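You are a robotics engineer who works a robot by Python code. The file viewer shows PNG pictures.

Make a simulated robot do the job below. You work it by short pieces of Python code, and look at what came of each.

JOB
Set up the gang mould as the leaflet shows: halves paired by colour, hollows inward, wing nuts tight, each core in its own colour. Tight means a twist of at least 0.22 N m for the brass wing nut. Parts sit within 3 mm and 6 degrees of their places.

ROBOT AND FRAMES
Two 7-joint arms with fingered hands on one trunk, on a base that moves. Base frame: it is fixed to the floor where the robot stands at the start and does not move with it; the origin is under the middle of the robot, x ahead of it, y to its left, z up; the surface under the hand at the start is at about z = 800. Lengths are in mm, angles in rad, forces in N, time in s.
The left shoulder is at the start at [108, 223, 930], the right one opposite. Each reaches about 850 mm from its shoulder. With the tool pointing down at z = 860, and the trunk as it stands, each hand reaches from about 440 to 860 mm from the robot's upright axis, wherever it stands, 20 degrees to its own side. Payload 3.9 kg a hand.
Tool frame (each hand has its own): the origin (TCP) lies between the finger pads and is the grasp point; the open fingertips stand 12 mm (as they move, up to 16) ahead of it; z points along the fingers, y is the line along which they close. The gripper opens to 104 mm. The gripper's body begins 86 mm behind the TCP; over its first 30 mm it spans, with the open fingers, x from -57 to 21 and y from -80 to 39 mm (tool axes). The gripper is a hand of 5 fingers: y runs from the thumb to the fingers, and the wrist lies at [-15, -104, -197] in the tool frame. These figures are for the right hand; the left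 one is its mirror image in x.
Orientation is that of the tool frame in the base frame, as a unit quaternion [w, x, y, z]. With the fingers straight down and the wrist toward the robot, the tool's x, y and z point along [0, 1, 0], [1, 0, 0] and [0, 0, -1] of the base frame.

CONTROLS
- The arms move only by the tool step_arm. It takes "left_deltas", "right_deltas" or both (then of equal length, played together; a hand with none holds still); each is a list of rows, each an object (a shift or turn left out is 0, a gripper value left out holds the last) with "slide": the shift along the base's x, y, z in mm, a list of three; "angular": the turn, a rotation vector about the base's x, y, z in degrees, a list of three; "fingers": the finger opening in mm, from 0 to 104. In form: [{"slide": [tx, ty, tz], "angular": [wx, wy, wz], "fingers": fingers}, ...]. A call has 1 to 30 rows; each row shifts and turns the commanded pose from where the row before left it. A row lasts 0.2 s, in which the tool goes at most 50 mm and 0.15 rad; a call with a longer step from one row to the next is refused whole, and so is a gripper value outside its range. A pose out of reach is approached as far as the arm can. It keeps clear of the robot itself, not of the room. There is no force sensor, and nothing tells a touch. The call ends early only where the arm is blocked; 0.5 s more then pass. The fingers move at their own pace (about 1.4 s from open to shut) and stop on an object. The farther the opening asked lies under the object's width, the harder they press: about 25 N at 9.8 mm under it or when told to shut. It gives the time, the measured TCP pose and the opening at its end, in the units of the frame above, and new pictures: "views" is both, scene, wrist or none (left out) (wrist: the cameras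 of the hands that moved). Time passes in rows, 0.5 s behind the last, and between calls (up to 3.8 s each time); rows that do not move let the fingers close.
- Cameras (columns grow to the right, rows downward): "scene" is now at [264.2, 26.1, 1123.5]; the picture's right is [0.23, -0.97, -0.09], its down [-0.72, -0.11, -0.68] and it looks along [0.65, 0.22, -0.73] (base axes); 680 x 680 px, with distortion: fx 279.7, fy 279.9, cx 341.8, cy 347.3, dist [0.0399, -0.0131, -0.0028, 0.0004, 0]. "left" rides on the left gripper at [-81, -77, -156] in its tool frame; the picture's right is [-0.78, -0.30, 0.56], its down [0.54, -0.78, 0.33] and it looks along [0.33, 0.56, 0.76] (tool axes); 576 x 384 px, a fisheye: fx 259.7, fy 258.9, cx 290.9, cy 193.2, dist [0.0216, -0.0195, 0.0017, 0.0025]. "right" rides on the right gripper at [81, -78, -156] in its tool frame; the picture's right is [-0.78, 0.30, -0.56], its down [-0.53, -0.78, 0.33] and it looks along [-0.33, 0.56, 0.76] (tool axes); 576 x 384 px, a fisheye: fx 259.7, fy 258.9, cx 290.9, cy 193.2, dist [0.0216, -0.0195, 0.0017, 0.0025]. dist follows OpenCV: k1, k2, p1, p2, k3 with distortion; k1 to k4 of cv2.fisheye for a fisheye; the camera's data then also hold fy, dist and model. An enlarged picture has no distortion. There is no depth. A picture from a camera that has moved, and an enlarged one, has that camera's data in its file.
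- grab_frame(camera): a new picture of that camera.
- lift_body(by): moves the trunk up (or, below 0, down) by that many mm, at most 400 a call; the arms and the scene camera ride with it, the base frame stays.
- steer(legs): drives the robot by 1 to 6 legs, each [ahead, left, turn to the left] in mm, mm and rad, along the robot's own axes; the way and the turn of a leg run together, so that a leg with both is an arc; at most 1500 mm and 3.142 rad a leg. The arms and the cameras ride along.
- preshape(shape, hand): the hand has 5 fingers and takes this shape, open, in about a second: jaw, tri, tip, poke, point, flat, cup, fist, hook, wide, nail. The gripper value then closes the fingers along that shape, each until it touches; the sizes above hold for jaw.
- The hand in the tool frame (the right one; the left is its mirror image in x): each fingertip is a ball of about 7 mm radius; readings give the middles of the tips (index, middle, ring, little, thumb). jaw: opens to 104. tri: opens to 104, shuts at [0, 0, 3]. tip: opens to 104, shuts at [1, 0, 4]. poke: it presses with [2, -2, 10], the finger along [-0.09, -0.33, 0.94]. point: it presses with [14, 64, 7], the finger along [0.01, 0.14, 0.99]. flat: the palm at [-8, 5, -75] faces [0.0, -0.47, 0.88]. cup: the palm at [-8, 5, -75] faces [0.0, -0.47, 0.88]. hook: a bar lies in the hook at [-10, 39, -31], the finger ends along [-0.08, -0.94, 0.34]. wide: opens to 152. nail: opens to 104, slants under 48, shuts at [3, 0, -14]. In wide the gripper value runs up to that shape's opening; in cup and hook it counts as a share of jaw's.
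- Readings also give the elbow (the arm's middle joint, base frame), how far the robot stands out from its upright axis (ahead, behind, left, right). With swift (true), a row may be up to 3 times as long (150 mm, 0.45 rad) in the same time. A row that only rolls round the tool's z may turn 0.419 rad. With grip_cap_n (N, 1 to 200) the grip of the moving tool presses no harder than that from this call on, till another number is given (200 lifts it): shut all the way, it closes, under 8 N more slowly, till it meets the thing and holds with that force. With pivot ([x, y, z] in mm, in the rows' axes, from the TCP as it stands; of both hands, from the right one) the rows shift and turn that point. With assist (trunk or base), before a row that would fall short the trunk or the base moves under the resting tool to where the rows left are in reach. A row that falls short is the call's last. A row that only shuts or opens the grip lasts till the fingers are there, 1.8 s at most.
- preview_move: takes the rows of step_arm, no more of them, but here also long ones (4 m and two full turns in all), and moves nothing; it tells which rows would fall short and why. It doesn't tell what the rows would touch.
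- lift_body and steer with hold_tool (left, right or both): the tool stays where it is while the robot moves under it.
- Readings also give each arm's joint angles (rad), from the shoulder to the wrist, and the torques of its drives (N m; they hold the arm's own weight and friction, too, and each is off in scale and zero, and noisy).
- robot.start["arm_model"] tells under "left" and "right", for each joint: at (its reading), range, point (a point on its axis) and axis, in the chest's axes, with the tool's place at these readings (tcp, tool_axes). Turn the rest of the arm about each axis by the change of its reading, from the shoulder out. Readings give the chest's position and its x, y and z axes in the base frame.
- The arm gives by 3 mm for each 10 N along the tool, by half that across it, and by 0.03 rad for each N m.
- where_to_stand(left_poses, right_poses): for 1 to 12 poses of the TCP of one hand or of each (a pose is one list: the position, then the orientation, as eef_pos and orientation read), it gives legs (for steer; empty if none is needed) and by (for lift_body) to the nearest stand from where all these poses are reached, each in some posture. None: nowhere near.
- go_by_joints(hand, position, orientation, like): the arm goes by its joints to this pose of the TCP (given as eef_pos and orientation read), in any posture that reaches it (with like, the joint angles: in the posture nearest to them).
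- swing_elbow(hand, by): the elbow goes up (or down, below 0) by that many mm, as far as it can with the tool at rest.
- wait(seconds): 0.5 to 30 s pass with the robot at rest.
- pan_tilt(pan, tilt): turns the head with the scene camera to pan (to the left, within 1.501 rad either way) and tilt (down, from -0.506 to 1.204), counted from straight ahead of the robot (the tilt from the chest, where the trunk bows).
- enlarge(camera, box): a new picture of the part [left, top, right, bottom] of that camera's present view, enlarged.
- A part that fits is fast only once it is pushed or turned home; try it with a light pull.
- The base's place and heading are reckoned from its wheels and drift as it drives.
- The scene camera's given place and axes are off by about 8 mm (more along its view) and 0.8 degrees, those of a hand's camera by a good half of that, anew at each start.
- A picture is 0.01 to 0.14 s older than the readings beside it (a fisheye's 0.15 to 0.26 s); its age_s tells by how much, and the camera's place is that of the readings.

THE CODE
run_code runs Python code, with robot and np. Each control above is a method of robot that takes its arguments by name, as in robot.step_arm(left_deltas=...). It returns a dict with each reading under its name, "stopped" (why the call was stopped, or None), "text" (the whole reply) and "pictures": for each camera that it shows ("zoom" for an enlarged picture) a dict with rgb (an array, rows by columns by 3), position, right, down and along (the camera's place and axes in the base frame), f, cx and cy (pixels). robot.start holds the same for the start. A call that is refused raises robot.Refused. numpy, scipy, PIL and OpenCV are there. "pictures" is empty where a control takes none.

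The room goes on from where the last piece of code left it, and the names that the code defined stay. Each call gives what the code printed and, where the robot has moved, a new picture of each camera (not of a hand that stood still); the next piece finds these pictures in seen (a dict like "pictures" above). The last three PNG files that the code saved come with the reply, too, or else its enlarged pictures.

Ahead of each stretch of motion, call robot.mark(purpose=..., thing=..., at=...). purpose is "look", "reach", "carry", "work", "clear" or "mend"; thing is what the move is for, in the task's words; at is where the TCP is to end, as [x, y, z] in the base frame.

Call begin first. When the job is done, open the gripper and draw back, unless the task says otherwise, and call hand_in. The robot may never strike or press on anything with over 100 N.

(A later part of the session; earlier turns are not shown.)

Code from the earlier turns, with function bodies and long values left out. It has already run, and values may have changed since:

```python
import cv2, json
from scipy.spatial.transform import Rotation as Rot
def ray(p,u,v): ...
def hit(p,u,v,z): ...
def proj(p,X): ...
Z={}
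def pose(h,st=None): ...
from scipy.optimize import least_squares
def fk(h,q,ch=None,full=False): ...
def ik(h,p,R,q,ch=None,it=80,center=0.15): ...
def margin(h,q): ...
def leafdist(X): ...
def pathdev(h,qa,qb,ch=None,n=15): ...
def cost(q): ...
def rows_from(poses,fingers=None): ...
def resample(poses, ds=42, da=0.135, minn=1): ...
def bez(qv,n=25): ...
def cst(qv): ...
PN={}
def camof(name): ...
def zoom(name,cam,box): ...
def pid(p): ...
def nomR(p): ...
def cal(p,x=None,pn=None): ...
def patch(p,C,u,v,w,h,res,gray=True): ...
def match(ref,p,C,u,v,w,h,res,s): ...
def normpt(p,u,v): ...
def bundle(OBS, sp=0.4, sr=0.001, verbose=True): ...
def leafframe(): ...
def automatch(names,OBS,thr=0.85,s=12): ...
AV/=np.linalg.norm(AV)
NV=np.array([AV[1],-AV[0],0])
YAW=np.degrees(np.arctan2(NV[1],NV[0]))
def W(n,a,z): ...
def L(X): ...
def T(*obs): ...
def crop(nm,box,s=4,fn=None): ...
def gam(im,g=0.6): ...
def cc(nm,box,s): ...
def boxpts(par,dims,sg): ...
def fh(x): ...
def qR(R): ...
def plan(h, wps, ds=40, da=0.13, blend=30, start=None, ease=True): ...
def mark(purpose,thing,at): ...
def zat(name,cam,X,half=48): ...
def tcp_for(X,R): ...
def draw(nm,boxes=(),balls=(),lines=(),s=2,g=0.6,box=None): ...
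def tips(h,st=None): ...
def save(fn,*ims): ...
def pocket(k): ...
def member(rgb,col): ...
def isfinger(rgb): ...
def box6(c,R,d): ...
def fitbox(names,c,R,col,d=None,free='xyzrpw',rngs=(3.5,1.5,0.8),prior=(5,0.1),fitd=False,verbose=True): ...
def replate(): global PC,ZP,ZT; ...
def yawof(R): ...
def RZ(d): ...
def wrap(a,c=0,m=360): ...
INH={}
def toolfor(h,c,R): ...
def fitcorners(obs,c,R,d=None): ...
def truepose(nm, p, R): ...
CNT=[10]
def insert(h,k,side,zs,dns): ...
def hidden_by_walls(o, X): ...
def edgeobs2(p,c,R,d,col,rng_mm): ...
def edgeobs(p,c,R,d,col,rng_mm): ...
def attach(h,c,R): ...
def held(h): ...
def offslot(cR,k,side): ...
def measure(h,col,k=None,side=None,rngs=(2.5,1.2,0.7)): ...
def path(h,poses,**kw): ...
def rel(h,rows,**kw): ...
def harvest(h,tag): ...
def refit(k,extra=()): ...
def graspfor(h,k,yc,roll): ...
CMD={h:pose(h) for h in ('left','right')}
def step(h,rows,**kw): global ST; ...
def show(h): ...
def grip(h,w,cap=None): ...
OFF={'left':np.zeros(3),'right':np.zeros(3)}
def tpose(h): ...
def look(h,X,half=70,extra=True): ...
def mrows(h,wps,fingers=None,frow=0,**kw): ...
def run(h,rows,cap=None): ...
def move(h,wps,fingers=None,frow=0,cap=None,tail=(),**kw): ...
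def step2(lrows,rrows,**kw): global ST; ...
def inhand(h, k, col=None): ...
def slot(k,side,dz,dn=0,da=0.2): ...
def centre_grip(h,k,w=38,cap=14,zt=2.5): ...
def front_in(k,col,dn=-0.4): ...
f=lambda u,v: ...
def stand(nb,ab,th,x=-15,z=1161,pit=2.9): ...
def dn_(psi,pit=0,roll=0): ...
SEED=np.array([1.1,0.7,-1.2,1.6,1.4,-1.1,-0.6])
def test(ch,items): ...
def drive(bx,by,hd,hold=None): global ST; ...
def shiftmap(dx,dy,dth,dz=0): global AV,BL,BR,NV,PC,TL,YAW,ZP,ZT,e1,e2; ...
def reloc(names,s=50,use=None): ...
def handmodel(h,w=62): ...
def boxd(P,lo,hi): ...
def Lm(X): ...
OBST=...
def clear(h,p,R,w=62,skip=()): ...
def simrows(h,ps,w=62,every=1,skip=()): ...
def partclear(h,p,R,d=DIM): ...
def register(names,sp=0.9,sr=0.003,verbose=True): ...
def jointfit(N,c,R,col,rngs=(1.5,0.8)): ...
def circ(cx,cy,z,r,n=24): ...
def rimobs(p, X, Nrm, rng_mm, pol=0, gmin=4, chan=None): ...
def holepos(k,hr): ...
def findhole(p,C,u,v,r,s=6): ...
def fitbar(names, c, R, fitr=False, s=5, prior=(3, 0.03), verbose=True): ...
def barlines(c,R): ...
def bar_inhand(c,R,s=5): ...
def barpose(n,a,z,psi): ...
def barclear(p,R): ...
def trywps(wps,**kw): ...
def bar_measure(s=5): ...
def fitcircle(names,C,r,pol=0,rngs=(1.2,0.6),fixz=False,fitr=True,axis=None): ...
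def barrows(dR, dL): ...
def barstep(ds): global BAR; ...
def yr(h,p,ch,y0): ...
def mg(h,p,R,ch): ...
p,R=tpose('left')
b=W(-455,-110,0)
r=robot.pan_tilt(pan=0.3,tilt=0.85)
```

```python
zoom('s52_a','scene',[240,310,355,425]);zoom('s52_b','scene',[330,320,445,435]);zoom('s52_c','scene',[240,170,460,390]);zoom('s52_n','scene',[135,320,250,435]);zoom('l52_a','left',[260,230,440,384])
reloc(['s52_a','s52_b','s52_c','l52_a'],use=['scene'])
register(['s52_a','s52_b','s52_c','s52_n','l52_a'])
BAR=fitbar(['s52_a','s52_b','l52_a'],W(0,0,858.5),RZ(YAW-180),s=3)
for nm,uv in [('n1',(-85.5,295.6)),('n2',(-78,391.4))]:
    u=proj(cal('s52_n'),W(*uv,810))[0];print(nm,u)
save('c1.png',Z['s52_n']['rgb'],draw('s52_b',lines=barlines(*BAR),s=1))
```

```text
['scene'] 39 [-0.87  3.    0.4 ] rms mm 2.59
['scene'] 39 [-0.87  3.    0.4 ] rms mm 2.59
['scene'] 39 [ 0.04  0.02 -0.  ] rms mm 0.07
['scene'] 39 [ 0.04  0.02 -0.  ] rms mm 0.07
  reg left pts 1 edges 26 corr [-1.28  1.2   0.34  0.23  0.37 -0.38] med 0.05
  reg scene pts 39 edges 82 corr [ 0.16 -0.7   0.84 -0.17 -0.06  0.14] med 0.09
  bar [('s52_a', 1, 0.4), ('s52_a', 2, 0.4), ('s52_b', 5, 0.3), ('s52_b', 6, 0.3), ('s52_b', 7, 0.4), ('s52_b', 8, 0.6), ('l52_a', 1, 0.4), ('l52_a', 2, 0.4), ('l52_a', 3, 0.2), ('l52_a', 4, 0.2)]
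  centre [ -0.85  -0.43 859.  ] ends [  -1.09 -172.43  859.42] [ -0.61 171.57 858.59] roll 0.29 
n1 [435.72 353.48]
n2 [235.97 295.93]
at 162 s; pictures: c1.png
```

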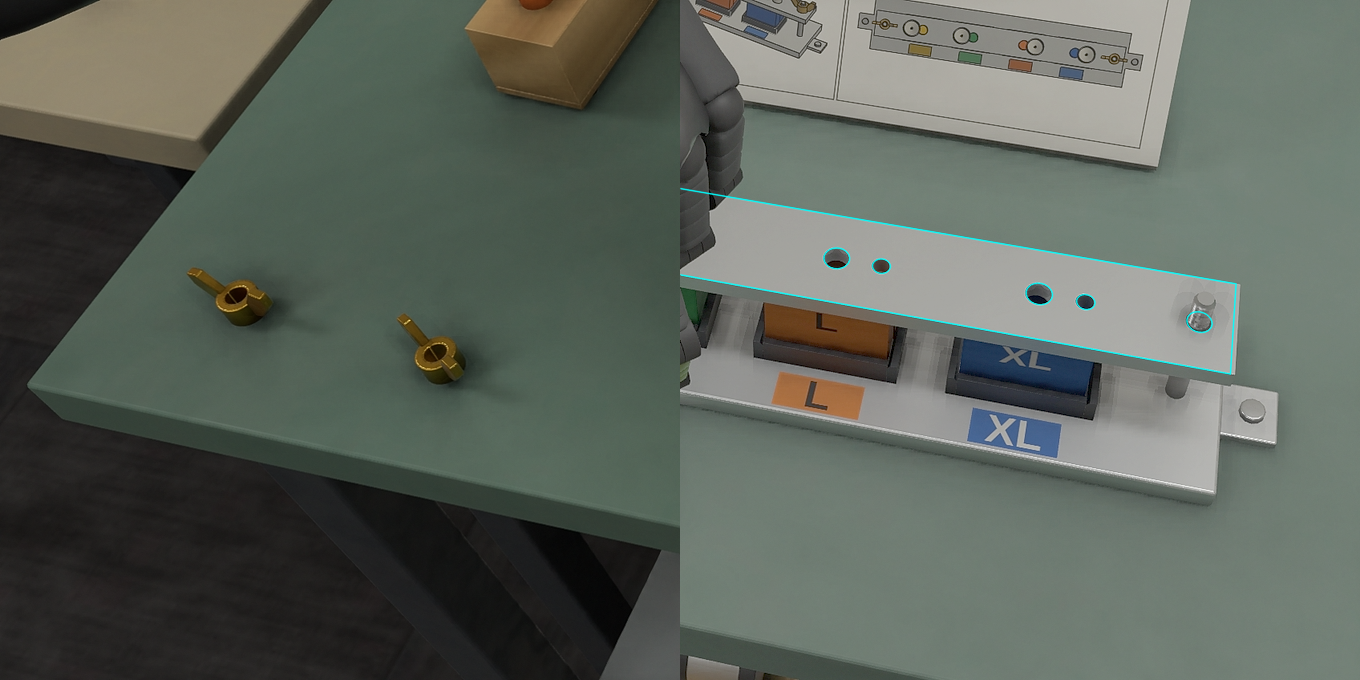

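```python
Xn,_=T(('l33_n2',251,256),('s33_n',228,321))
for r0 in (8,4.3):print(fitcircle(['l33_n2','s33_n'],Xn,r0,rngs=(0.9,0.5)))
Xn=fitcircle(['l33_n2','s33_n'],Xn,8,rngs=(0.9,0.5))[0]
a_,_=T(('l33_n2',209,128),('s33_n',254,322));b_,_=T(('l33_n2',222,387),('s33_n',189,297));d=(b_-a_);d[2]=0;d/=np.linalg.norm(d);nr=np.array([-d[1],d[0],0]);print('wing top h',a_[2]-Xn[2],b_[2]-Xn[2],np.linalg.norm(b_-a_))
p=cal('l33_n2');sg=np.sign((p['position']-Xn)@nr)
for nm,uv in [('top outer',(219,105)),('top inner',(219,148)),('root',(256,200)),('outer low',(245,108)),('low root',(286,195)),('top inner b',(234,365)),('top outer b',(236,414)),('outer low b',(264,408)),('low root b',(296,340))]:
    o,dd=ray(p,*uv);t_=((Xn+nr*sg*1.75-o)@nr)/(dd@nr);X=o+t_*dd-Xn;print(nm,round(X@d,1),round(X[2],1))
print('thick',np.linalg.norm(hit(p,197,128,a_[2])-hit(p,221,128,a_[2])))
c=cal('s52_n')
for k,(u0,ua,ub) in {'n1':((435,353),(404,319),(455,371)),'n2':((236,296),(196,271),(262,297))}.items():
    A_,B_=L(hit(c,*ua,ZT+19)),L(hit(c,*ub,ZT+19));print(k,L(hit(c,*u0,ZT+10)),(A_+B_)/2,np.degrees(np.arctan2(*(A_-B_)[[1,0]])))
```

```text
(array([439.11, 336.8 , 810.55]), np.float64(7.973924591485974), np.float64(0.21), [27, 31])
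(array([439.02, 336.83, 810.8 ]), np.float64(4.350354816649866), np.float64(0.28), [32, 32])
wing top h 8.626654956692619 8.94432983040258 31.603917625628885
top outer -18.5 9.3
top inner -13.0 10.0
root -7.0 0.8
outer low -18.8 2.3
low root -8.0 -8.0
top inner b 13.2 9.1
top outer b 18.7 9.3
outer low b 18.5 2.0
low root b 10.7 -8.0
thick 3.4212800989994894
n1 [-85.66 295.57 810.6 ] [-87.15 293.39 819.6 ] 61.564719517622386
n2 [-78.34 390.83 810.6 ] [-78.3 389.3 819.6] 80.66348745421885
at 162 s; pictures: none, as the robot has not moved
```

```python
OBST['bar']=([-20,-186,850],[20,186,859])
NUT={'n1':(W(-85.6,295.6,ZT+10),61.5),'n2':(W(-78.2,391,ZT+10),81.)}
mark("reach","wing nut",NUT['n1'][0])
r=robot.preshape(shape='tip',hand='left');ST=dict(r)
OFF['left']=np.zeros(3)
Rn=dn_(NUT['n1'][1]-90);g=NUT['n1'][0]
move('left',[(g+[0,0,85]-AV*40,dn_(-36)),(g+[0,0,24],Rn)],fingers=34,blend=40,da=0.14)
CNT[0]+=1;t=CNT[0];zat(f'l{t}','left',g,48);zat(f's{t}','scene',g,57)
```

```text
left t 167.7 L [-85.61 295.97 836.  ] read-cmd [0.05 0.37 1.4 ] [-0.26  0.   -0.25] w 35.8 [-1.1, 23.7, 4.0] [0.2, -24.9, 3.2] q [ 0.93  1.76 -1.42  2.01  1.66 -0.4  -0.29] chest [-24.3, -100.7, 1160.5]
at 168 s; pictures: scene, left, 647_zoom.png, 649_zoom.png
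```

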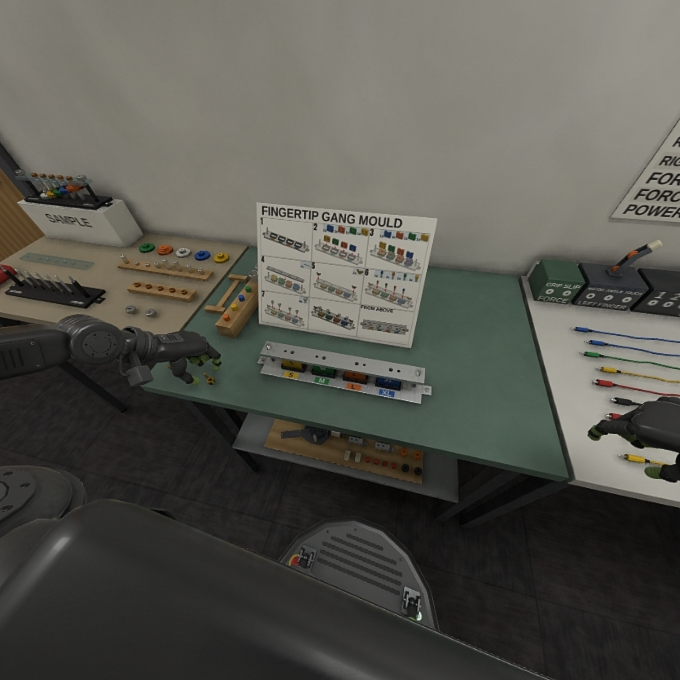

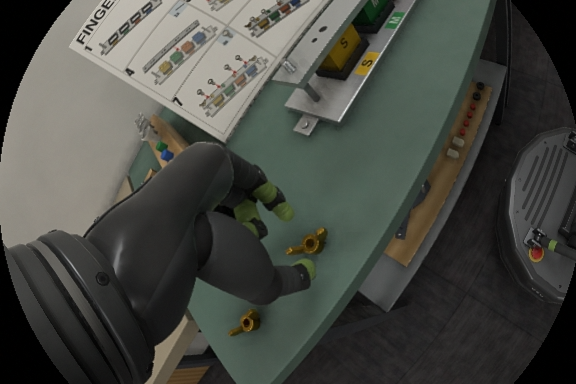

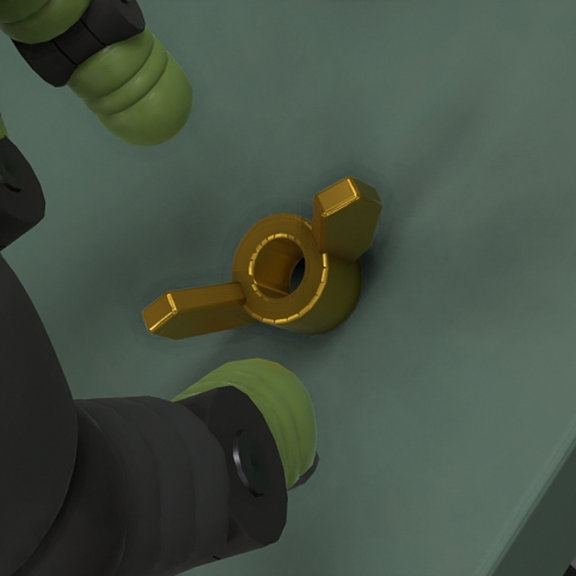

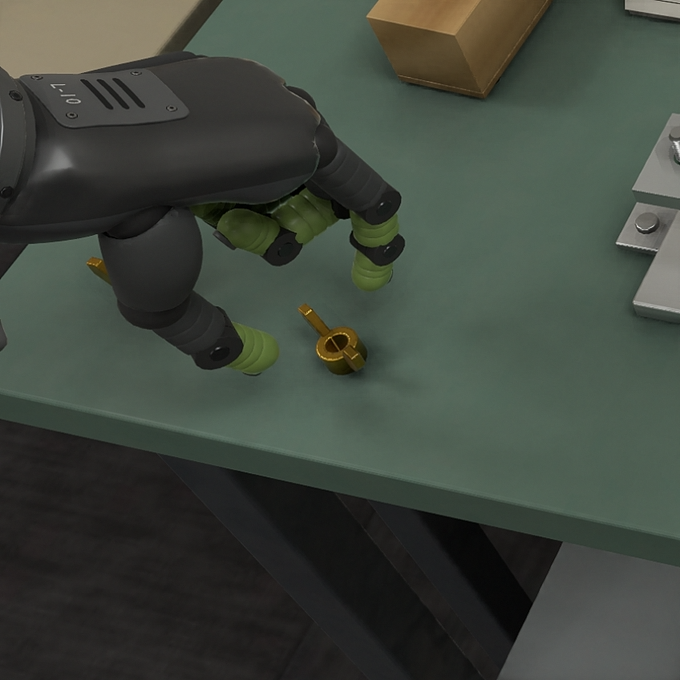

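```python
def ring(r,z,n=32):return circ(0,0,z,r,n)[0]
WP=[(6.5,0.3),(13.1,9.4),(18.7,9.4),(18.7,2.1),(8.5,-8.5),(6.5,-8.5)]
NUTM=[np.vstack([ring(7.4,0),ring(8,-0.6),ring(8,-9.4),ring(7.4,-10)])]+[np.array([[s*r,y,z] for r,z in WP for y in(-1.72,1.72)]) for s in(-1,1)]
def hsvof(p):
    if '_hsv' not in p:p['_hsv']=cv2.cvtColor((cv2.GaussianBlur(p['rgb'].astype(np.float32),(0,0),0.8)/255.),cv2.COLOR_RGB2HSV)
    return p['_hsv']
def m_brass(p):
    h=hsvof(p);return (h[...,0]>25)&(h[...,0]<58)&(h[...,1]>0.5)&(h[...,2]>0.08)
def m_finger(p):
    h=hsvof(p);return ((h[...,0]>60)&(h[...,0]<105)&(h[...,1]>0.35))|((h[...,1]<0.17)&(h[...,2]<0.3))
def sdist(polys,pts):
    out=np.full(len(pts),1e9)
    for P in polys:
        E=np.roll(P,-1,0)-P;l=np.linalg.norm(E,axis=1)+1e-9;D=pts[:,None]-P[None];t=np.clip((D*E).sum(2)/l**2,0,1)
        d=np.linalg.norm(D-t[...,None]*E,axis=2).min(1);cr=E[:,0]*D[...,1]-E[:,1]*D[...,0];ins=(cr>=0).all(1)|(cr<=0).all(1)
        out=np.minimum(out,np.where(ins,-d,d))
    return out
def hulls(p,c,R,M):
    o=[]
    for V in M:
        uv=proj(p,c+R.apply(V));o.append(uv[cv2.convexHull(uv.astype(np.float32),returnPoints=False)[:,0]])
    return o
def contour(p,mf,c,R,M,near=5,occ=m_finger):
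    m=cv2.morphologyEx(mf(p).astype(np.uint8),cv2.MORPH_CLOSE,np.ones((3,3),np.uint8));m=cv2.morphologyEx(m,cv2.MORPH_OPEN,np.ones((3,3),np.uint8))
    cs=cv2.findContours(m,cv2.RETR_EXTERNAL,cv2.CHAIN_APPROX_NONE)[0]
    if not cs:return np.zeros((0,2))
    P=np.vstack([c_[:,0] for c_ in cs]);fg=cv2.dilate(cv2.erode(occ(p).astype(np.uint8),np.ones((3,3),np.uint8)),np.ones((13,13),np.uint8))
    H,Wd=m.shape;P=P[(fg[P[:,1],P[:,0]]==0)&(P.min(1)>1)&(P[:,0]<Wd-2)&(P[:,1]<H-2)].astype(float)
    if not len(P):return P
    ppm=p['f']/((c-p['position'])@p['along']);P=P[np.abs(sdist(hulls(p,c,R,M),P))<near*ppm]
    return P[::max(1,len(P)//150)]
def fitsil(names,c,R,M,mf,free='xyzrpw',prior=(3,0.1),near=5,verbose=True,occ=m_finger):
    c=np.array(c,float);c0,R0=c.copy(),R;idx=['xyzrpw'.index(k) for k in free];ps=[cal(n) if isinstance(n,str) else n for n in names]
    for it,nr_ in enumerate((near,2.0,1.0)):
        A=[(p,contour(p,mf,c,R,M,nr_,occ)) for p in ps];A=[a for a in A if len(a[1])>8]
        def ap(x):v=np.zeros(6);v[idx]=x;return c+v[:3],Rot.from_rotvec(v[3:]/15)*R
        def fun(x):
            cc_,RR=ap(x);return np.r_[np.concatenate([(sdist(hulls(p,cc_,RR,M),P)+0.3)/1.5 for p,P in A]),(cc_-c0)/prior[0],(RR*R0.inv()).as_rotvec()/prior[1]]
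        s=least_squares(fun,np.zeros(len(idx)),loss='soft_l1' if it==0 else 'cauchy',f_scale=1.5 if it==0 else 0.8,diff_step=None,x_scale=1.0,max_nfev=40);c,R=ap(s.x)
    if verbose:print('  sil n',[len(a[1]) for a in A],'med px',round(float(np.median(np.abs(s.fun))*1.5),2),'L',L(c),'rpy',(RZ(-YAW)*R).as_euler('xyz',degrees=True))
    return c,R
def drawsil(nm,c,R,M,s=2,half=None,g=0.7,lines=(),balls=()):
    p=cal(nm);im=draw(nm,lines=lines,balls=balls,s=s,g=g)
    for P in hulls(p,c,R,M):cv2.polylines(im,[np.round(((P+.5)*s-.5)*16).astype(np.int32)],True,(255,0,255),1,cv2.LINE_AA,4)
    if half:
        u=np.clip(proj(p,c)[0],half,np.array(p['rgb'].shape[1::-1])-half).astype(int);im=im[(u[1]-half)*s:(u[1]+half)*s,(u[0]-half)*s:(u[0]+half)*s]
    return im
def intool(h,c,R):
    p,Rt=pose(h);o=Rt.inv().apply(c-p);print('  in tool',o,(Rt.inv()*R*Rot.from_euler('x',180,degrees=True)).as_euler('xyz',degrees=True));return o,Rt.inv()*R
t=CNT[0];PN[pid(Z[f's{t}'])]=PN[pid(Z['s52_a'])]
cs=fitsil([f's{t}'],g,RZ(YAW+61.5),NUTM,m_brass,free='xyw')
cl=fitsil([f'l{t}'],g,RZ(YAW+61.5),NUTM,m_brass,free='xyzw');intool('left',*cl)
save('c2.png',drawsil(f'l{t}',*cl,NUTM,2,150),drawsil(f's{t}',*cs,NUTM,4,75))
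```

```text
sil n [115] med px 0.33 L [-85.51 296.08 810.6 ] rpy [ 0.    0.   61.75]
  sil n [154] med px 1.1 L [-84.17 295.3  809.  ] rpy [ 0.    0.   63.44]
  in tool [ 0.2   1.51 27.  ] [ 0.15  0.21 -2.19]
at 168 s; pictures: c2.png
```

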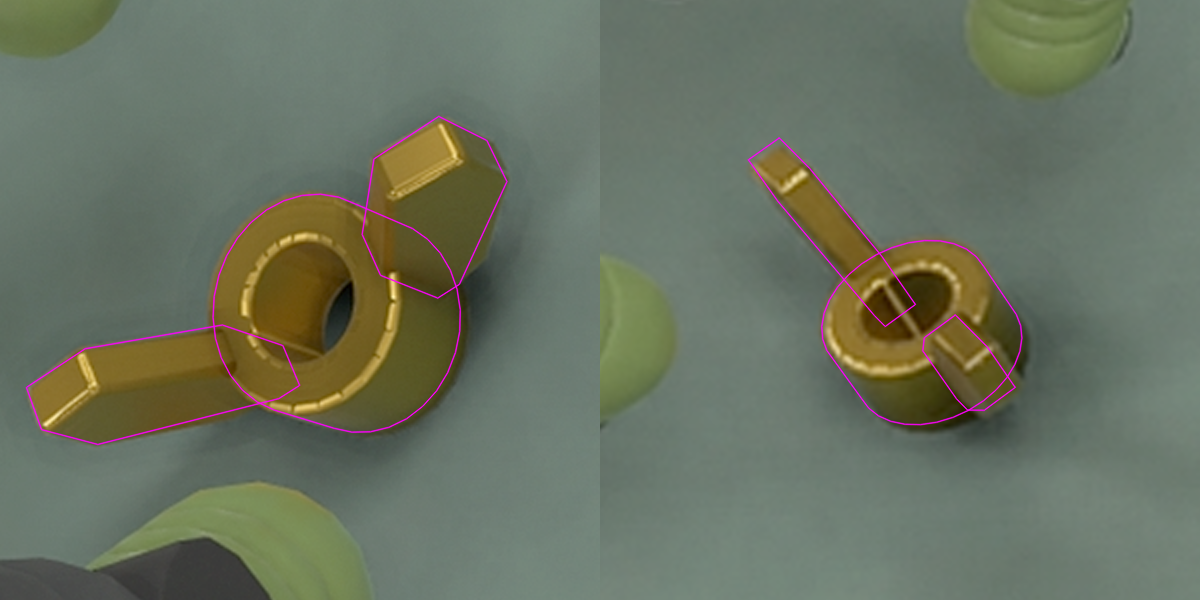

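```python
Rt=CMD['left'][1];d=Rt.apply([0,0.6,0])
step('left',[{'slide':[float(d[0]),float(d[1]),-9.]},{'slide':[0,0,-11.]},{'slide':[0,0,-4.8]}]);show('left')
grip('left',4,cap=16)
CNT[0]+=1;t=CNT[0];zat(f'l{t}','left',g,48);zat(f's{t}','scene',g,57);PN[pid(Z[f's{t}'])]=PN[pid(Z['s52_a'])]
cl=fitsil([f'l{t}'],*cs,NUTM,m_brass,prior=(1.5,0.05));INH['left']=intool('left',*cl)
c2=fitsil([f's{t}'],*cs,NUTM,m_brass,prior=(1.5,0.05))
save('c3.png',drawsil(f'l{t}',*cl,NUTM,2,200,balls=tips('left')),drawsil(f's{t}',*c2,NUTM,4,100))
```

```text
left t 168.8 L [-84.95 296.98 811.7 ] read-cmd [0.37 1.63 1.9 ] [-0.21 -0.1  -0.25] w 35.8 [-0.1, 24.7, 3.7] [0.2, -24.9, 3.2] q [ 0.9   1.72 -1.46  1.97  1.63 -0.34 -0.3 ] chest [-24.7, -101.0, 1160.6] 
left t 169.5 L [-85.   296.67 812.  ] read-cmd [0.27 1.33 2.2 ] [-0.21 -0.1  -0.25] w 26.5 [0.2, 20.0, 4.1] [0.1, -20.6, 3.3] q [ 0.9   1.72 -1.46  1.98  1.63 -0.34 -0.3 ] chest [-24.8, -101.0, 1160.5] 
  sil n [168] med px 1.02 L [-87.09 295.08 813.67] rpy [-1.29  1.23 62.39]
  in tool [-2.4  -1.05 -1.67] [-1.09 -1.12 -1.14]
  sil n [25] med px 0.29 L [-85.32 295.85 810.54] rpy [ 0.24  0.28 64.11]
at 169 s; pictures: scene, left, c3.png
```

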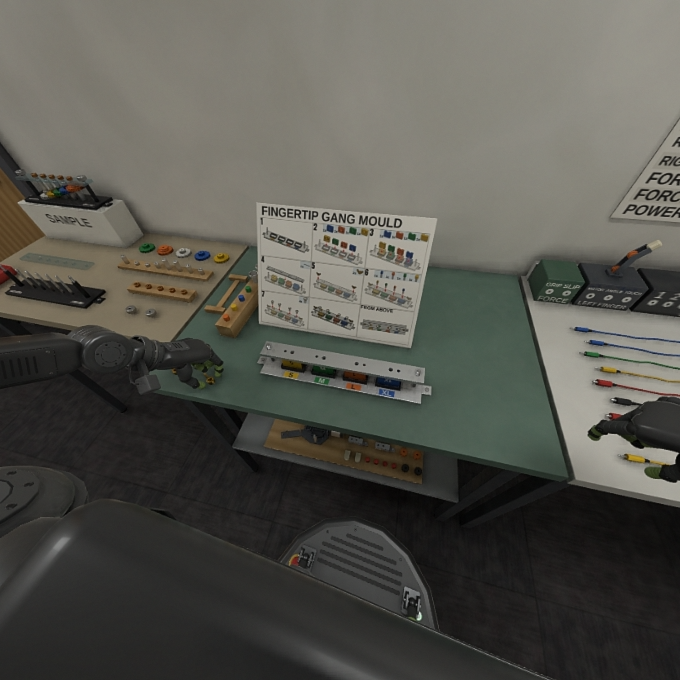

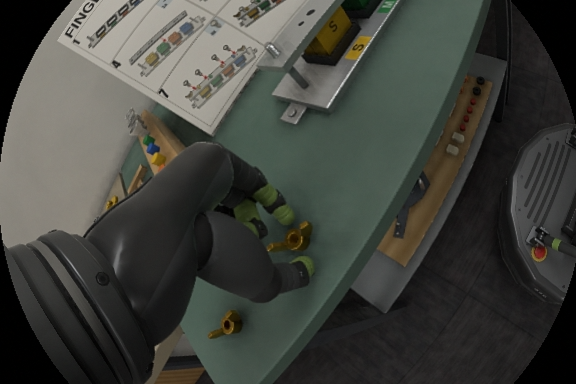

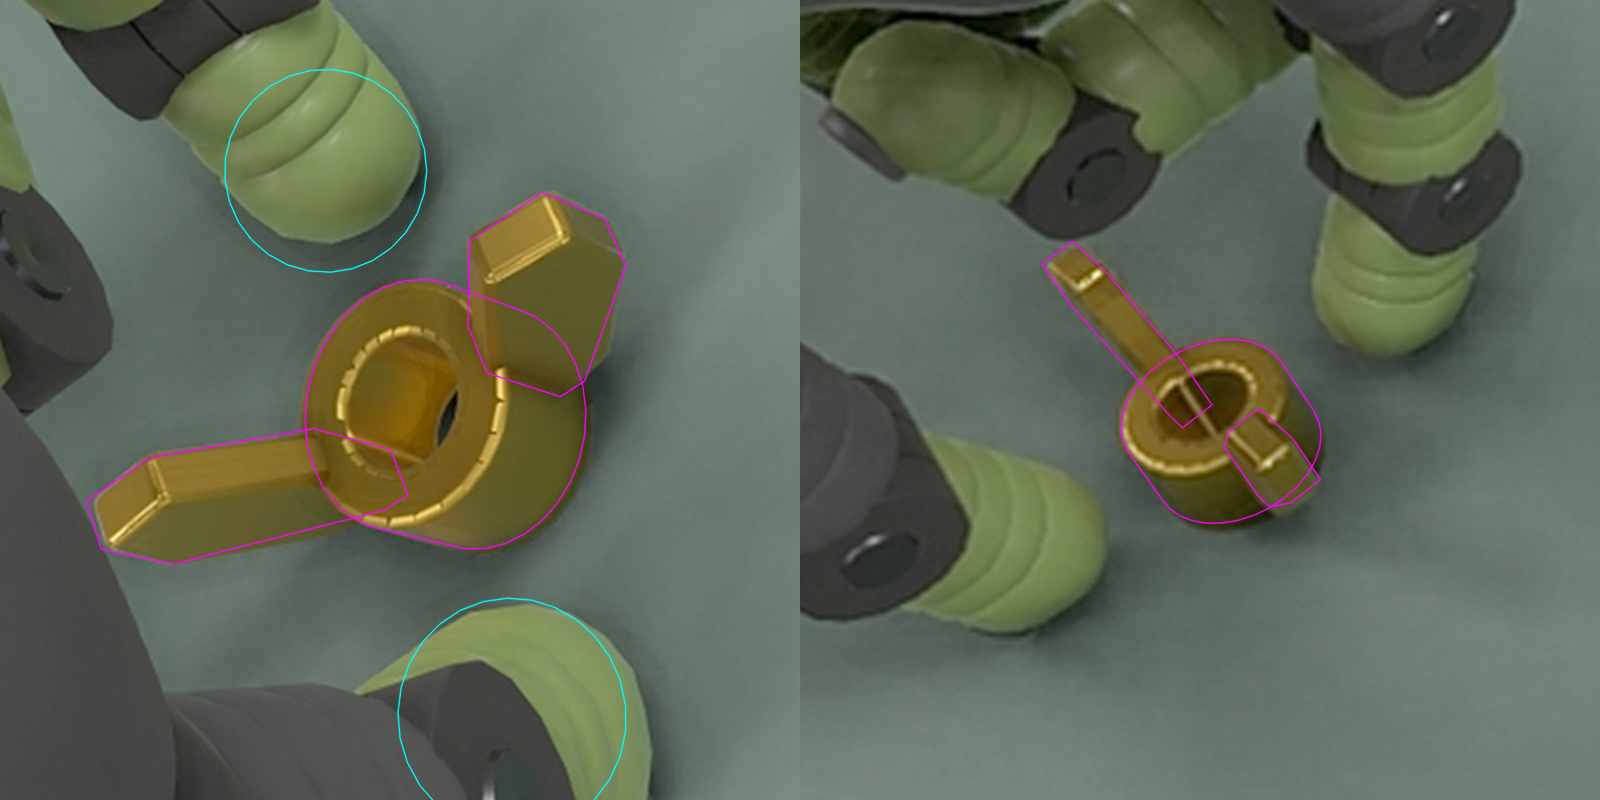

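```python
step('left',[{'slide':[0,0,2.3],'fingers':4.},{'fingers':3.}],grip_cap_n=16);show('left')
def nutlook(c,R,prior=(1.5,0.05),near=5):
    CNT[0]+=1;t=CNT[0];zat(f'l{t}','left',c,48);zat(f's{t}','scene',c,57);PN[pid(Z[f's{t}'])]=SPN
    cl=fitsil([f'l{t}'],c,R,NUTM,m_brass,prior=prior,near=near);INH['left']=intool('left',*cl)
    save(f'n{t}.png',drawsil(f'l{t}',*cl,NUTM,1,280),drawsil(f's{t}',*cl,NUTM,3,95));return cl
SPN=PN[pid(Z['s52_a'])]
cl=nutlook(*cs)
```

```text
left t 170.8 L [-84.61 296.73 812.1 ] read-cmd [0.67 1.33 0.  ] [-0.26  0.   -0.25] w 11.5 [-4.8, 11.1, 3.9] [0.8, -13.0, 1.7] q [ 0.9   1.72 -1.45  1.98  1.62 -0.34 -0.29] chest [-24.4, -100.7, 1160.5] 
  sil n [226] med px 0.9 L [-86.01 295.63 811.49] rpy [ 4.05  1.98 72.35]
  in tool [-1.63 -0.7   0.61] [  4.16  -1.75 -11.1 ]
at 171 s; pictures: scene, left, n54.png
```

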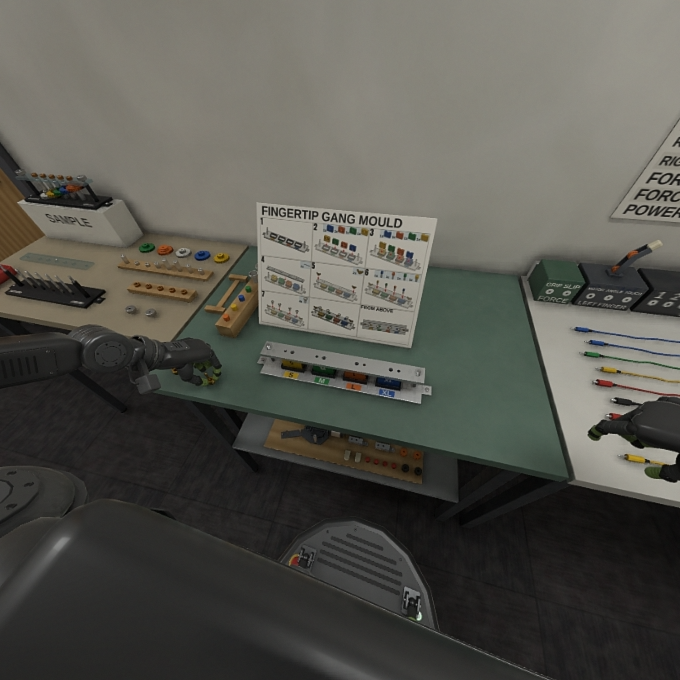

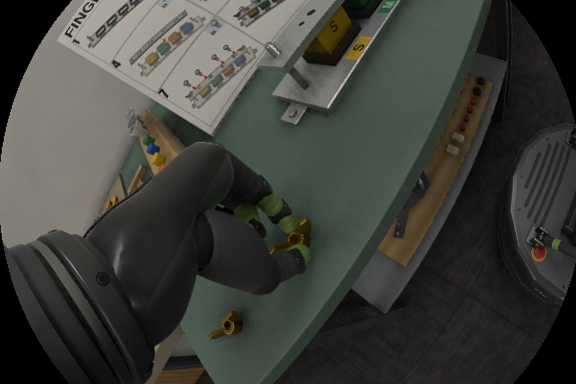

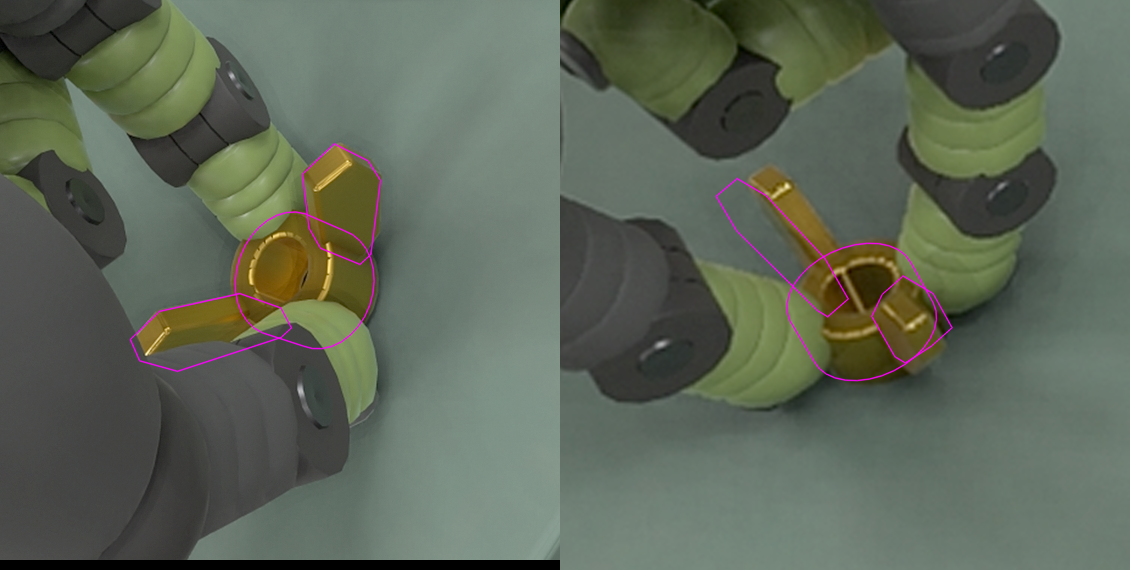

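```python
def fitsil2(nl,ns,c,R,M,mf,free='xyzrpw',prior=(3,0.15),near=5,sh=1.0,occ=m_finger,verbose=True):
    c=np.array(c,float);c0,R0=c.copy(),R;idx=['xyzrpw'.index(k) for k in free];ps=[cal(nl)]+[cal(n) for n in ([ns] if isinstance(ns,str) else ns)];dl=np.zeros(3)
    for it,nr_ in enumerate((near,2.0,1.0)):
        A=[(i,p,contour(p,mf,c+(dl if i==0 else 0),R,M,nr_,occ)) for i,p in enumerate(ps)];A=[a for a in A if len(a[2])>8]
        def ap(x):v=np.zeros(6);v[idx]=x[3:];return c+v[:3],Rot.from_rotvec(v[3:]/15)*R,dl+x[:3]
        def fun(x):
            cc_,RR,d=ap(x);return np.r_[np.concatenate([(sdist(hulls(p,cc_+(d if i==0 else 0),RR,M),P)+0.3)/(3.0 if i==0 else 1.2) for i,p,P in A]),(cc_-c0)/prior[0],(RR*R0.inv()).as_rotvec()/prior[1],d/sh]
        s=least_squares(fun,np.zeros(3+len(idx)),loss='soft_l1' if it==0 else 'cauchy',f_scale=1.5 if it==0 else 1.0,max_nfev=40);c,R,dl=ap(s.x)
    if verbose:print('  sil2 n',[len(a[2]) for a in A],'med',round(float(np.median(np.abs(s.fun))),2),'L',L(c),'axis tilt n,a deg',np.degrees([R.apply([0,0,1])@NV,R.apply([0,0,1])@AV]),'yaw',round(wrap(yawof(R)-YAW),1),'dl',dl)
    return c,R,dl
t=CNT[0];c,R,dl=fitsil2(f'l{t}',f's{t}',*cs,NUTM,m_brass);INH['left']=intool('left',c+dl,R)
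save('c4.png',drawsil(f'l{t}',c+dl,R,NUTM,1,280),drawsil(f's{t}',c,R,NUTM,3,95))
```

```text
sil2 n [226, 33] med 0.34 L [-86.05 293.84 811.96] axis tilt n,a deg [2.82 1.33] yaw 72.2 dl [-0.23  1.59  0.55]
  in tool [-2.1  -1.03 -0.41] [  2.39  -1.9  -10.99]
at 171 s; pictures: c4.png
```

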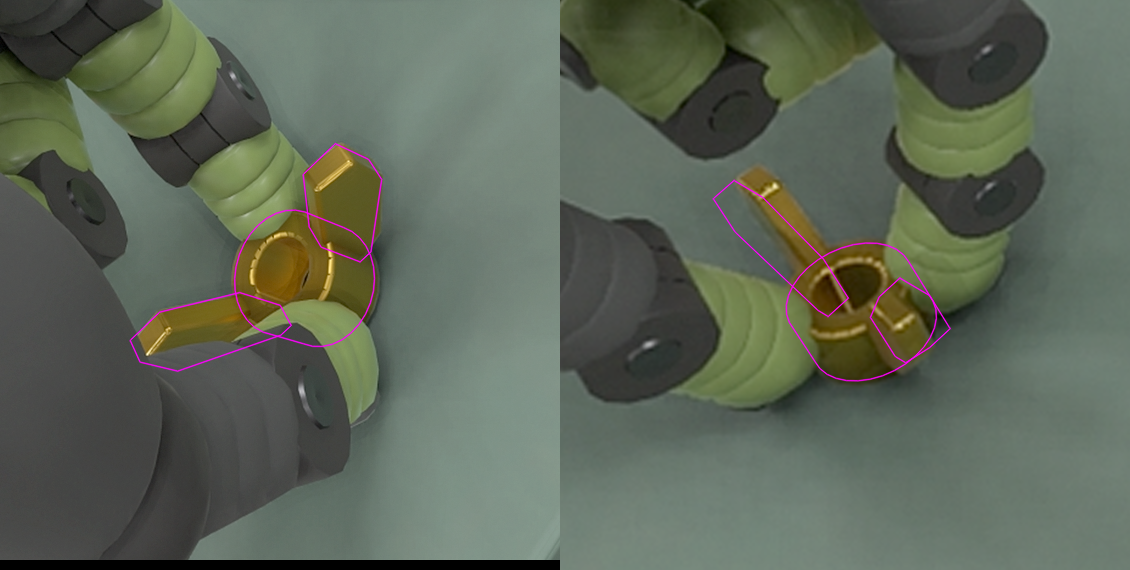

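```python
def m_finger(p):
    h=hsvof(p);return ((h[...,0]>60)&(h[...,0]<100)&(h[...,1]>0.38))|((h[...,1]<0.09)&(h[...,2]<0.3))
ims=[]
for n in (f'l{t}',f's{t}'):
    p=cal(n);im=gam(p['rgb']).copy();im[m_finger(p)]//=2;P=contour(p,m_brass,c,R,NUTM,6,m_finger).astype(int);im[P[:,1],P[:,0]]=(255,0,0);ims.append(im);print(len(P),hsvof(p)[300,100],hsvof(p)[400,340])
save('c5.png',ims[0],cv2.resize(ims[1][240:440,240:440],None,fx=3,fy=3,interpolation=cv2.INTER_NEAREST))
for y0 in (52,62):
    c,R,dl=fitsil2(f'l{t}',f's{t}',cs[0]-AV*1.5,RZ(YAW+y0),NUTM,m_brass,occ=m_finger)
save('c4.png',drawsil(f'l{t}',c+dl,R,NUTM,1,280),drawsil(f's{t}',c,R,NUTM,3,95))
```

```text
174 [101.96   0.05   0.17] [92.69  0.05  0.15]
114 [136.74   0.15   0.35] [140.64   0.19   0.31]
  sil2 n [234, 114] med 0.47 L [-86.08 295.81 810.79] axis tilt n,a deg [0.6  9.84] yaw 54.1 dl [ 3.32 -2.87 -1.01]
  sil2 n [171, 96] med 0.39 L [-87.27 289.34 816.84] axis tilt n,a deg [5.24 1.63] yaw 69.8 dl [-1.33  6.08  0.05]
at 171 s; pictures: c5.png, c4.png
```

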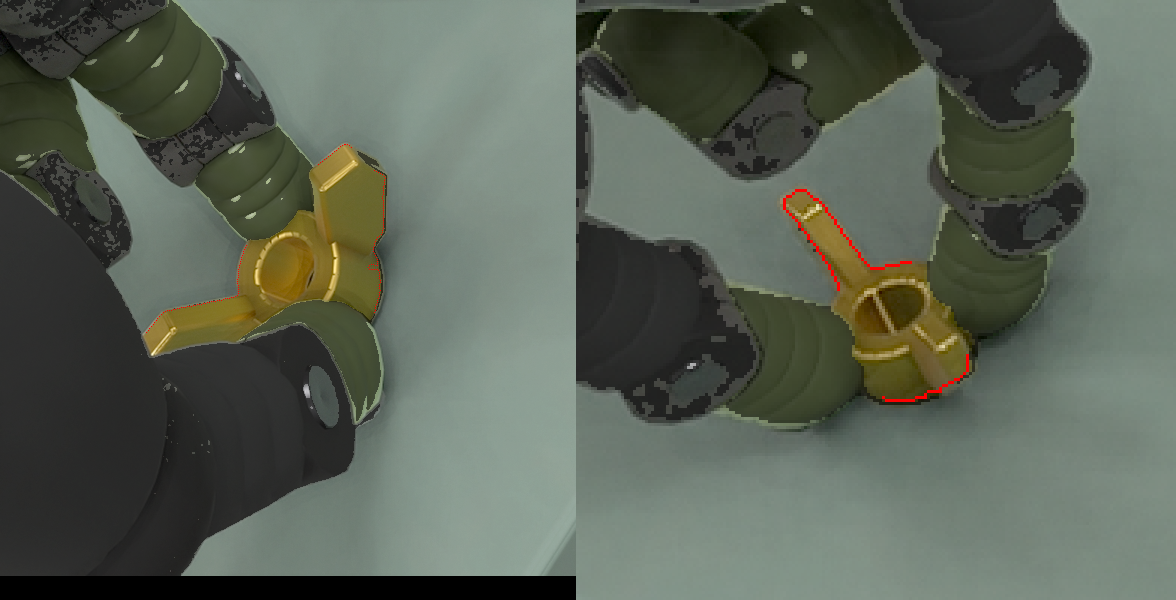

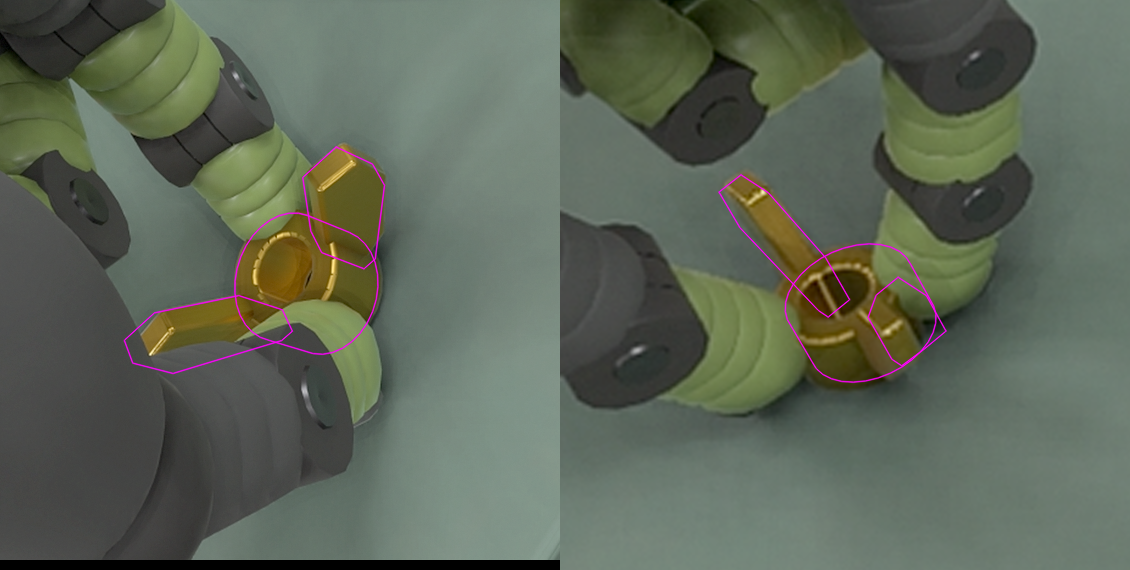

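```python
KP={'A':(-15.85,0,9.4),'B':(15.85,0,9.4),'O':(0,0,0)}
def fitkp(obs,c,R,sh=1.0,rims=(),prior=(5,0.3)):
    # obs: (pic,u,v,local xyz); hand pictures get a free shift
    def ap(x):return c+x[:3],Rot.from_rotvec(x[3:6]/15)*R,x[6:]
    A=[]
    def fun(x):
        cc_,RR,d=ap(x);r=[(proj(cal(n),cc_+RR.apply(l)+(d if Z[n]['cam']!='scene' else 0))[0]-[u,v])/(2.0 if Z[n]['cam']!='scene' else 0.8) for n,u,v,l in obs]
        r+=[((proj(cal(n),cc_+RR.apply(l)+(d if Z[n]['cam']!='scene' else 0))-u)*nn_).sum(1)/(3.0 if Z[n]['cam']!='scene' else 1.5) for n,l,u,nn_ in A]
        return np.r_[np.concatenate(r),d/sh,x[:3]/prior[0],x[3:6]/15/prior[1]]
    s=least_squares(fun,np.zeros(9),loss='soft_l1')
    if rims:
        cc_,RR,d=ap(s.x)
        for n,r_,z,pol in rims:
            l,nr=circ(0,0,z,r_,32);i,u,nn_=rimobs(cal(n),cc_+RR.apply(l)+(d if Z[n]['cam']!='scene' else 0),RR.apply(nr),0.5,pol)
            if len(i)>8:A.append((n,l[i],u,nn_))
        s=least_squares(fun,s.x,loss='soft_l1')
    c,R,dl=ap(s.x);print('  kp res',np.abs(s.fun[:2*len(obs)]).max().round(1),'L',L(c),'tilt n,a',np.degrees([R.apply([0,0,1])@NV,R.apply([0,0,1])@AV]),'yaw',round(wrap(yawof(R)-YAW),1),'dl',dl);return c,R,dl
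nl,ns=f'l{t}',f's{t}'
c,R,dl=fitkp([(nl,333,165,KP['A']),(nl,157,333,KP['B']),(nl,285,265,KP['O']),(ns,315.4,308,KP['B']),(ns,362,352,KP['A']),(ns,345.4,341.4,KP['O'])],*cs)
INH['left']=intool('left',c+dl,R)
def nutlines(c,R):return [c+R.apply(np.vstack([ring(4.35,0)]*2)[:33])]
save('c4.png',drawsil(nl,c+dl,R,NUTM,1,280,lines=nutlines(c+dl,R)),drawsil(ns,c,R,NUTM,3,95,lines=nutlines(c,R)))
```

```text
kp res 8.1 L [-84.33 295.05 809.91] tilt n,a [4.28 1.13] yaw 67.5 dl [-0.14  0.23  0.06]
  in tool [-1.24  0.8   2.14] [ 3.66 -2.46 -6.34]
at 171 s; pictures: c4.png
```

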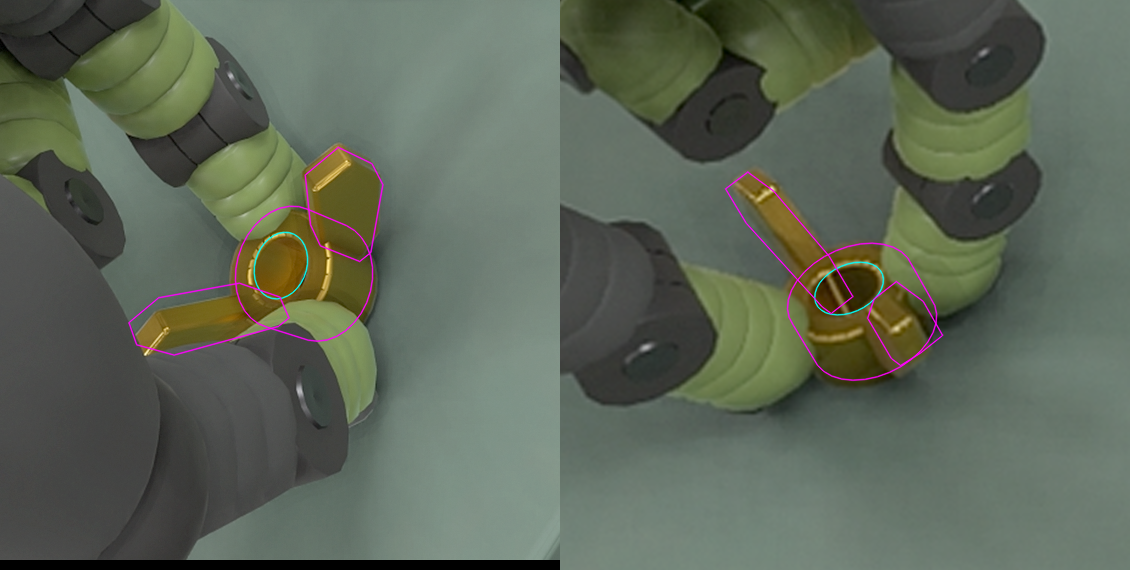

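```python
def two(c,hw=48):
    CNT[0]+=1;t=CNT[0];zat(f'l{t}','left',c,hw);zat(f's{t}','scene',c,57);PN[pid(Z[f's{t}'])]=SPN
    u=np.clip(proj(cal(f's{t}'),c)[0],100,580).astype(int)-96
    save(f'n{t}.png',gam(Z[f'l{t}']['rgb'],0.7),gam(crop(f's{t}',(u[0],u[1],u[0]+192,u[1]+192),3),0.7))
    return f'l{t}',f's{t}',(lambda x,y:(f's{t}',u[0]+(x-576+.5)/3-.5,u[1]+(y+.5)/3-.5))
nl,ns,sx=two(c)
print(robot.grab_frame(camera='left')['text'])
```

```text
taken
at 171 s; pictures: n55.png
```

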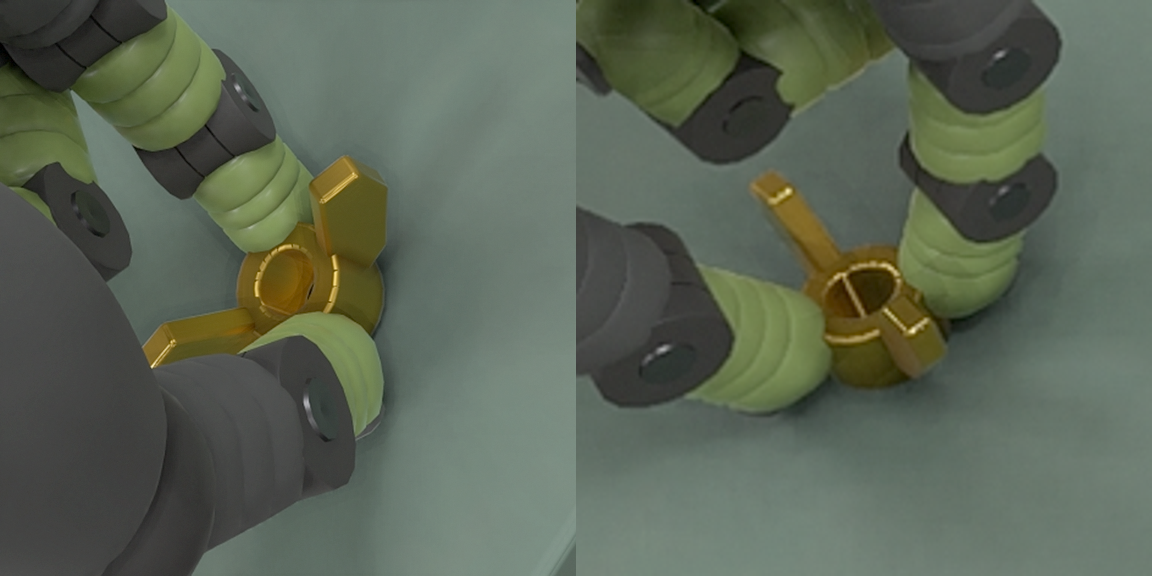

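```python
mark("carry","wing nut",W(0,172,882))
rel('left',[(0,0,6),(0,0,12),(0,0,12)])
nl,ns,sx=two(c+[0,0,30])
```

```text
left t 171.8 L [-84.24 294.26 842.7 ] read-cmd [ 0.67 -1.17  0.6 ] [-0.21 -0.1  -0.25] w 9.7 [-2.5, 10.8, 4.3] [-1.0, -13.5, 1.9] q [ 0.92  1.77 -1.4   2.02  1.66 -0.42 -0.29] chest [-24.5, -100.7, 1160.5]
at 172 s; pictures: scene, left, n56.png
```

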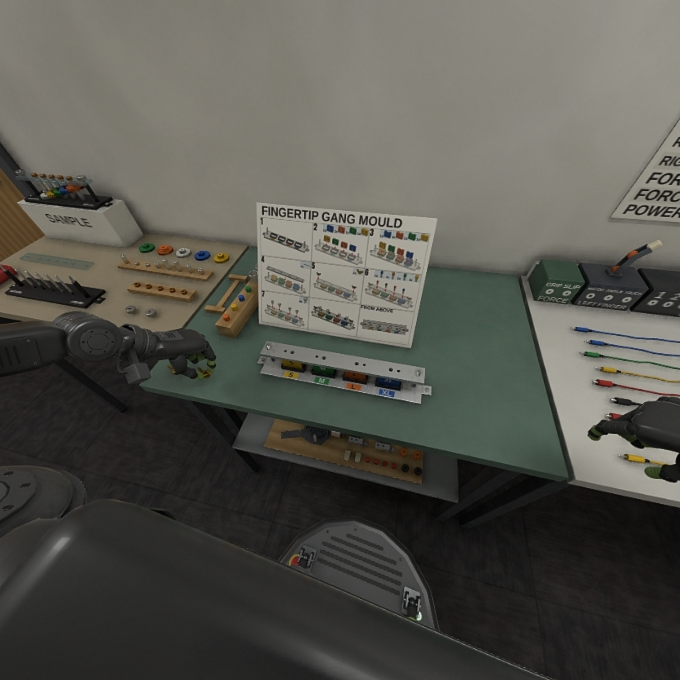

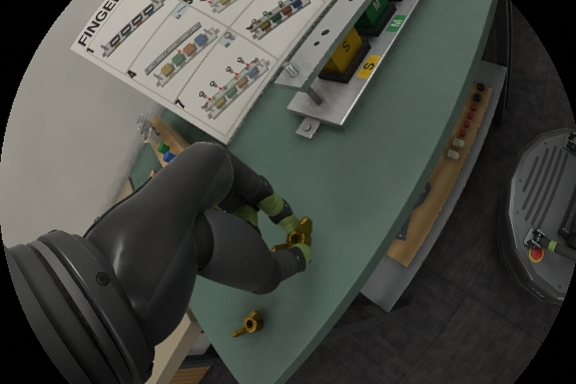

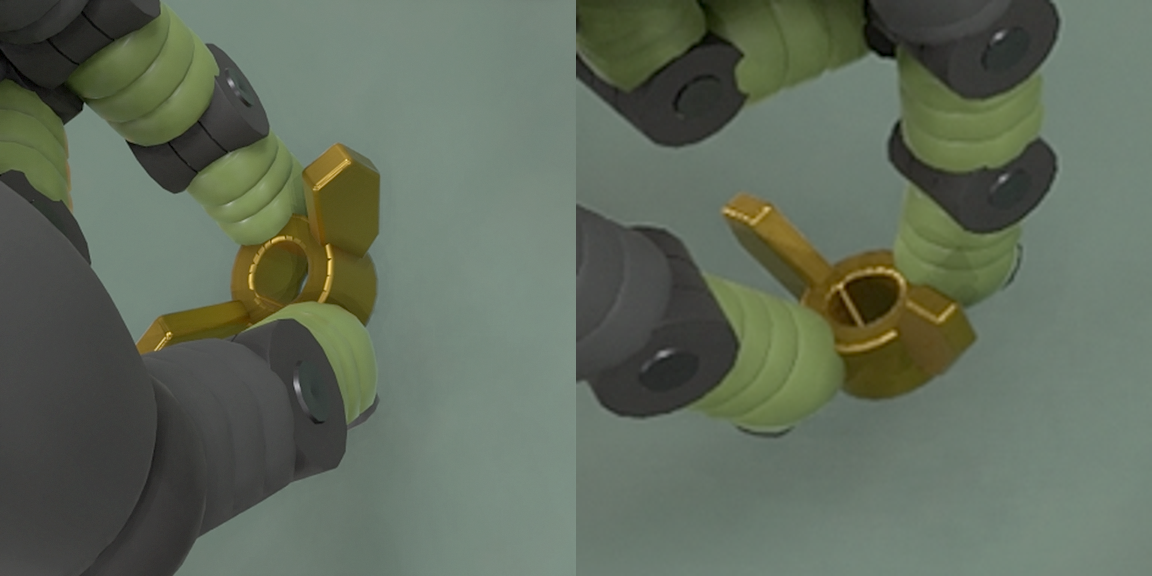

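```python
c,R,dl=fitkp([(nl,327,166,KP['A']),(nl,155,336,KP['B']),(nl,279,270,KP['O']),sx(746,209)+(KP['B'],),sx(932,302)+(KP['A'],),sx(868,299)+(KP['O'],)],c+[0,0,30],R)
c,R,dl=fitsil2(nl,ns,c,R,NUTM,m_brass,occ=m_finger,near=1.5,prior=(0.7,0.04))
INH['left']=intool('left',c+dl,R)
save('c4.png',drawsil(nl,c+dl,R,NUTM,1,280,lines=nutlines(c+dl,R)),drawsil(ns,c,R,NUTM,3,95,lines=nutlines(c,R)))
```

```text
kp res 0.7 L [-84.92 294.94 839.39] tilt n,a [ 0.61 -0.97] yaw 75.5 dl [ 1.47 -0.03  0.6 ]
  sil2 n [176, 110] med 0.37 L [-85.35 294.96 839.47] axis tilt n,a deg [2.   1.07] yaw 73.9 dl [-2.53 -0.06  6.46]
  in tool [-1.5  -3.28 -3.24] [  1.8   -1.44 -12.66]
at 172 s; pictures: c4.png
```

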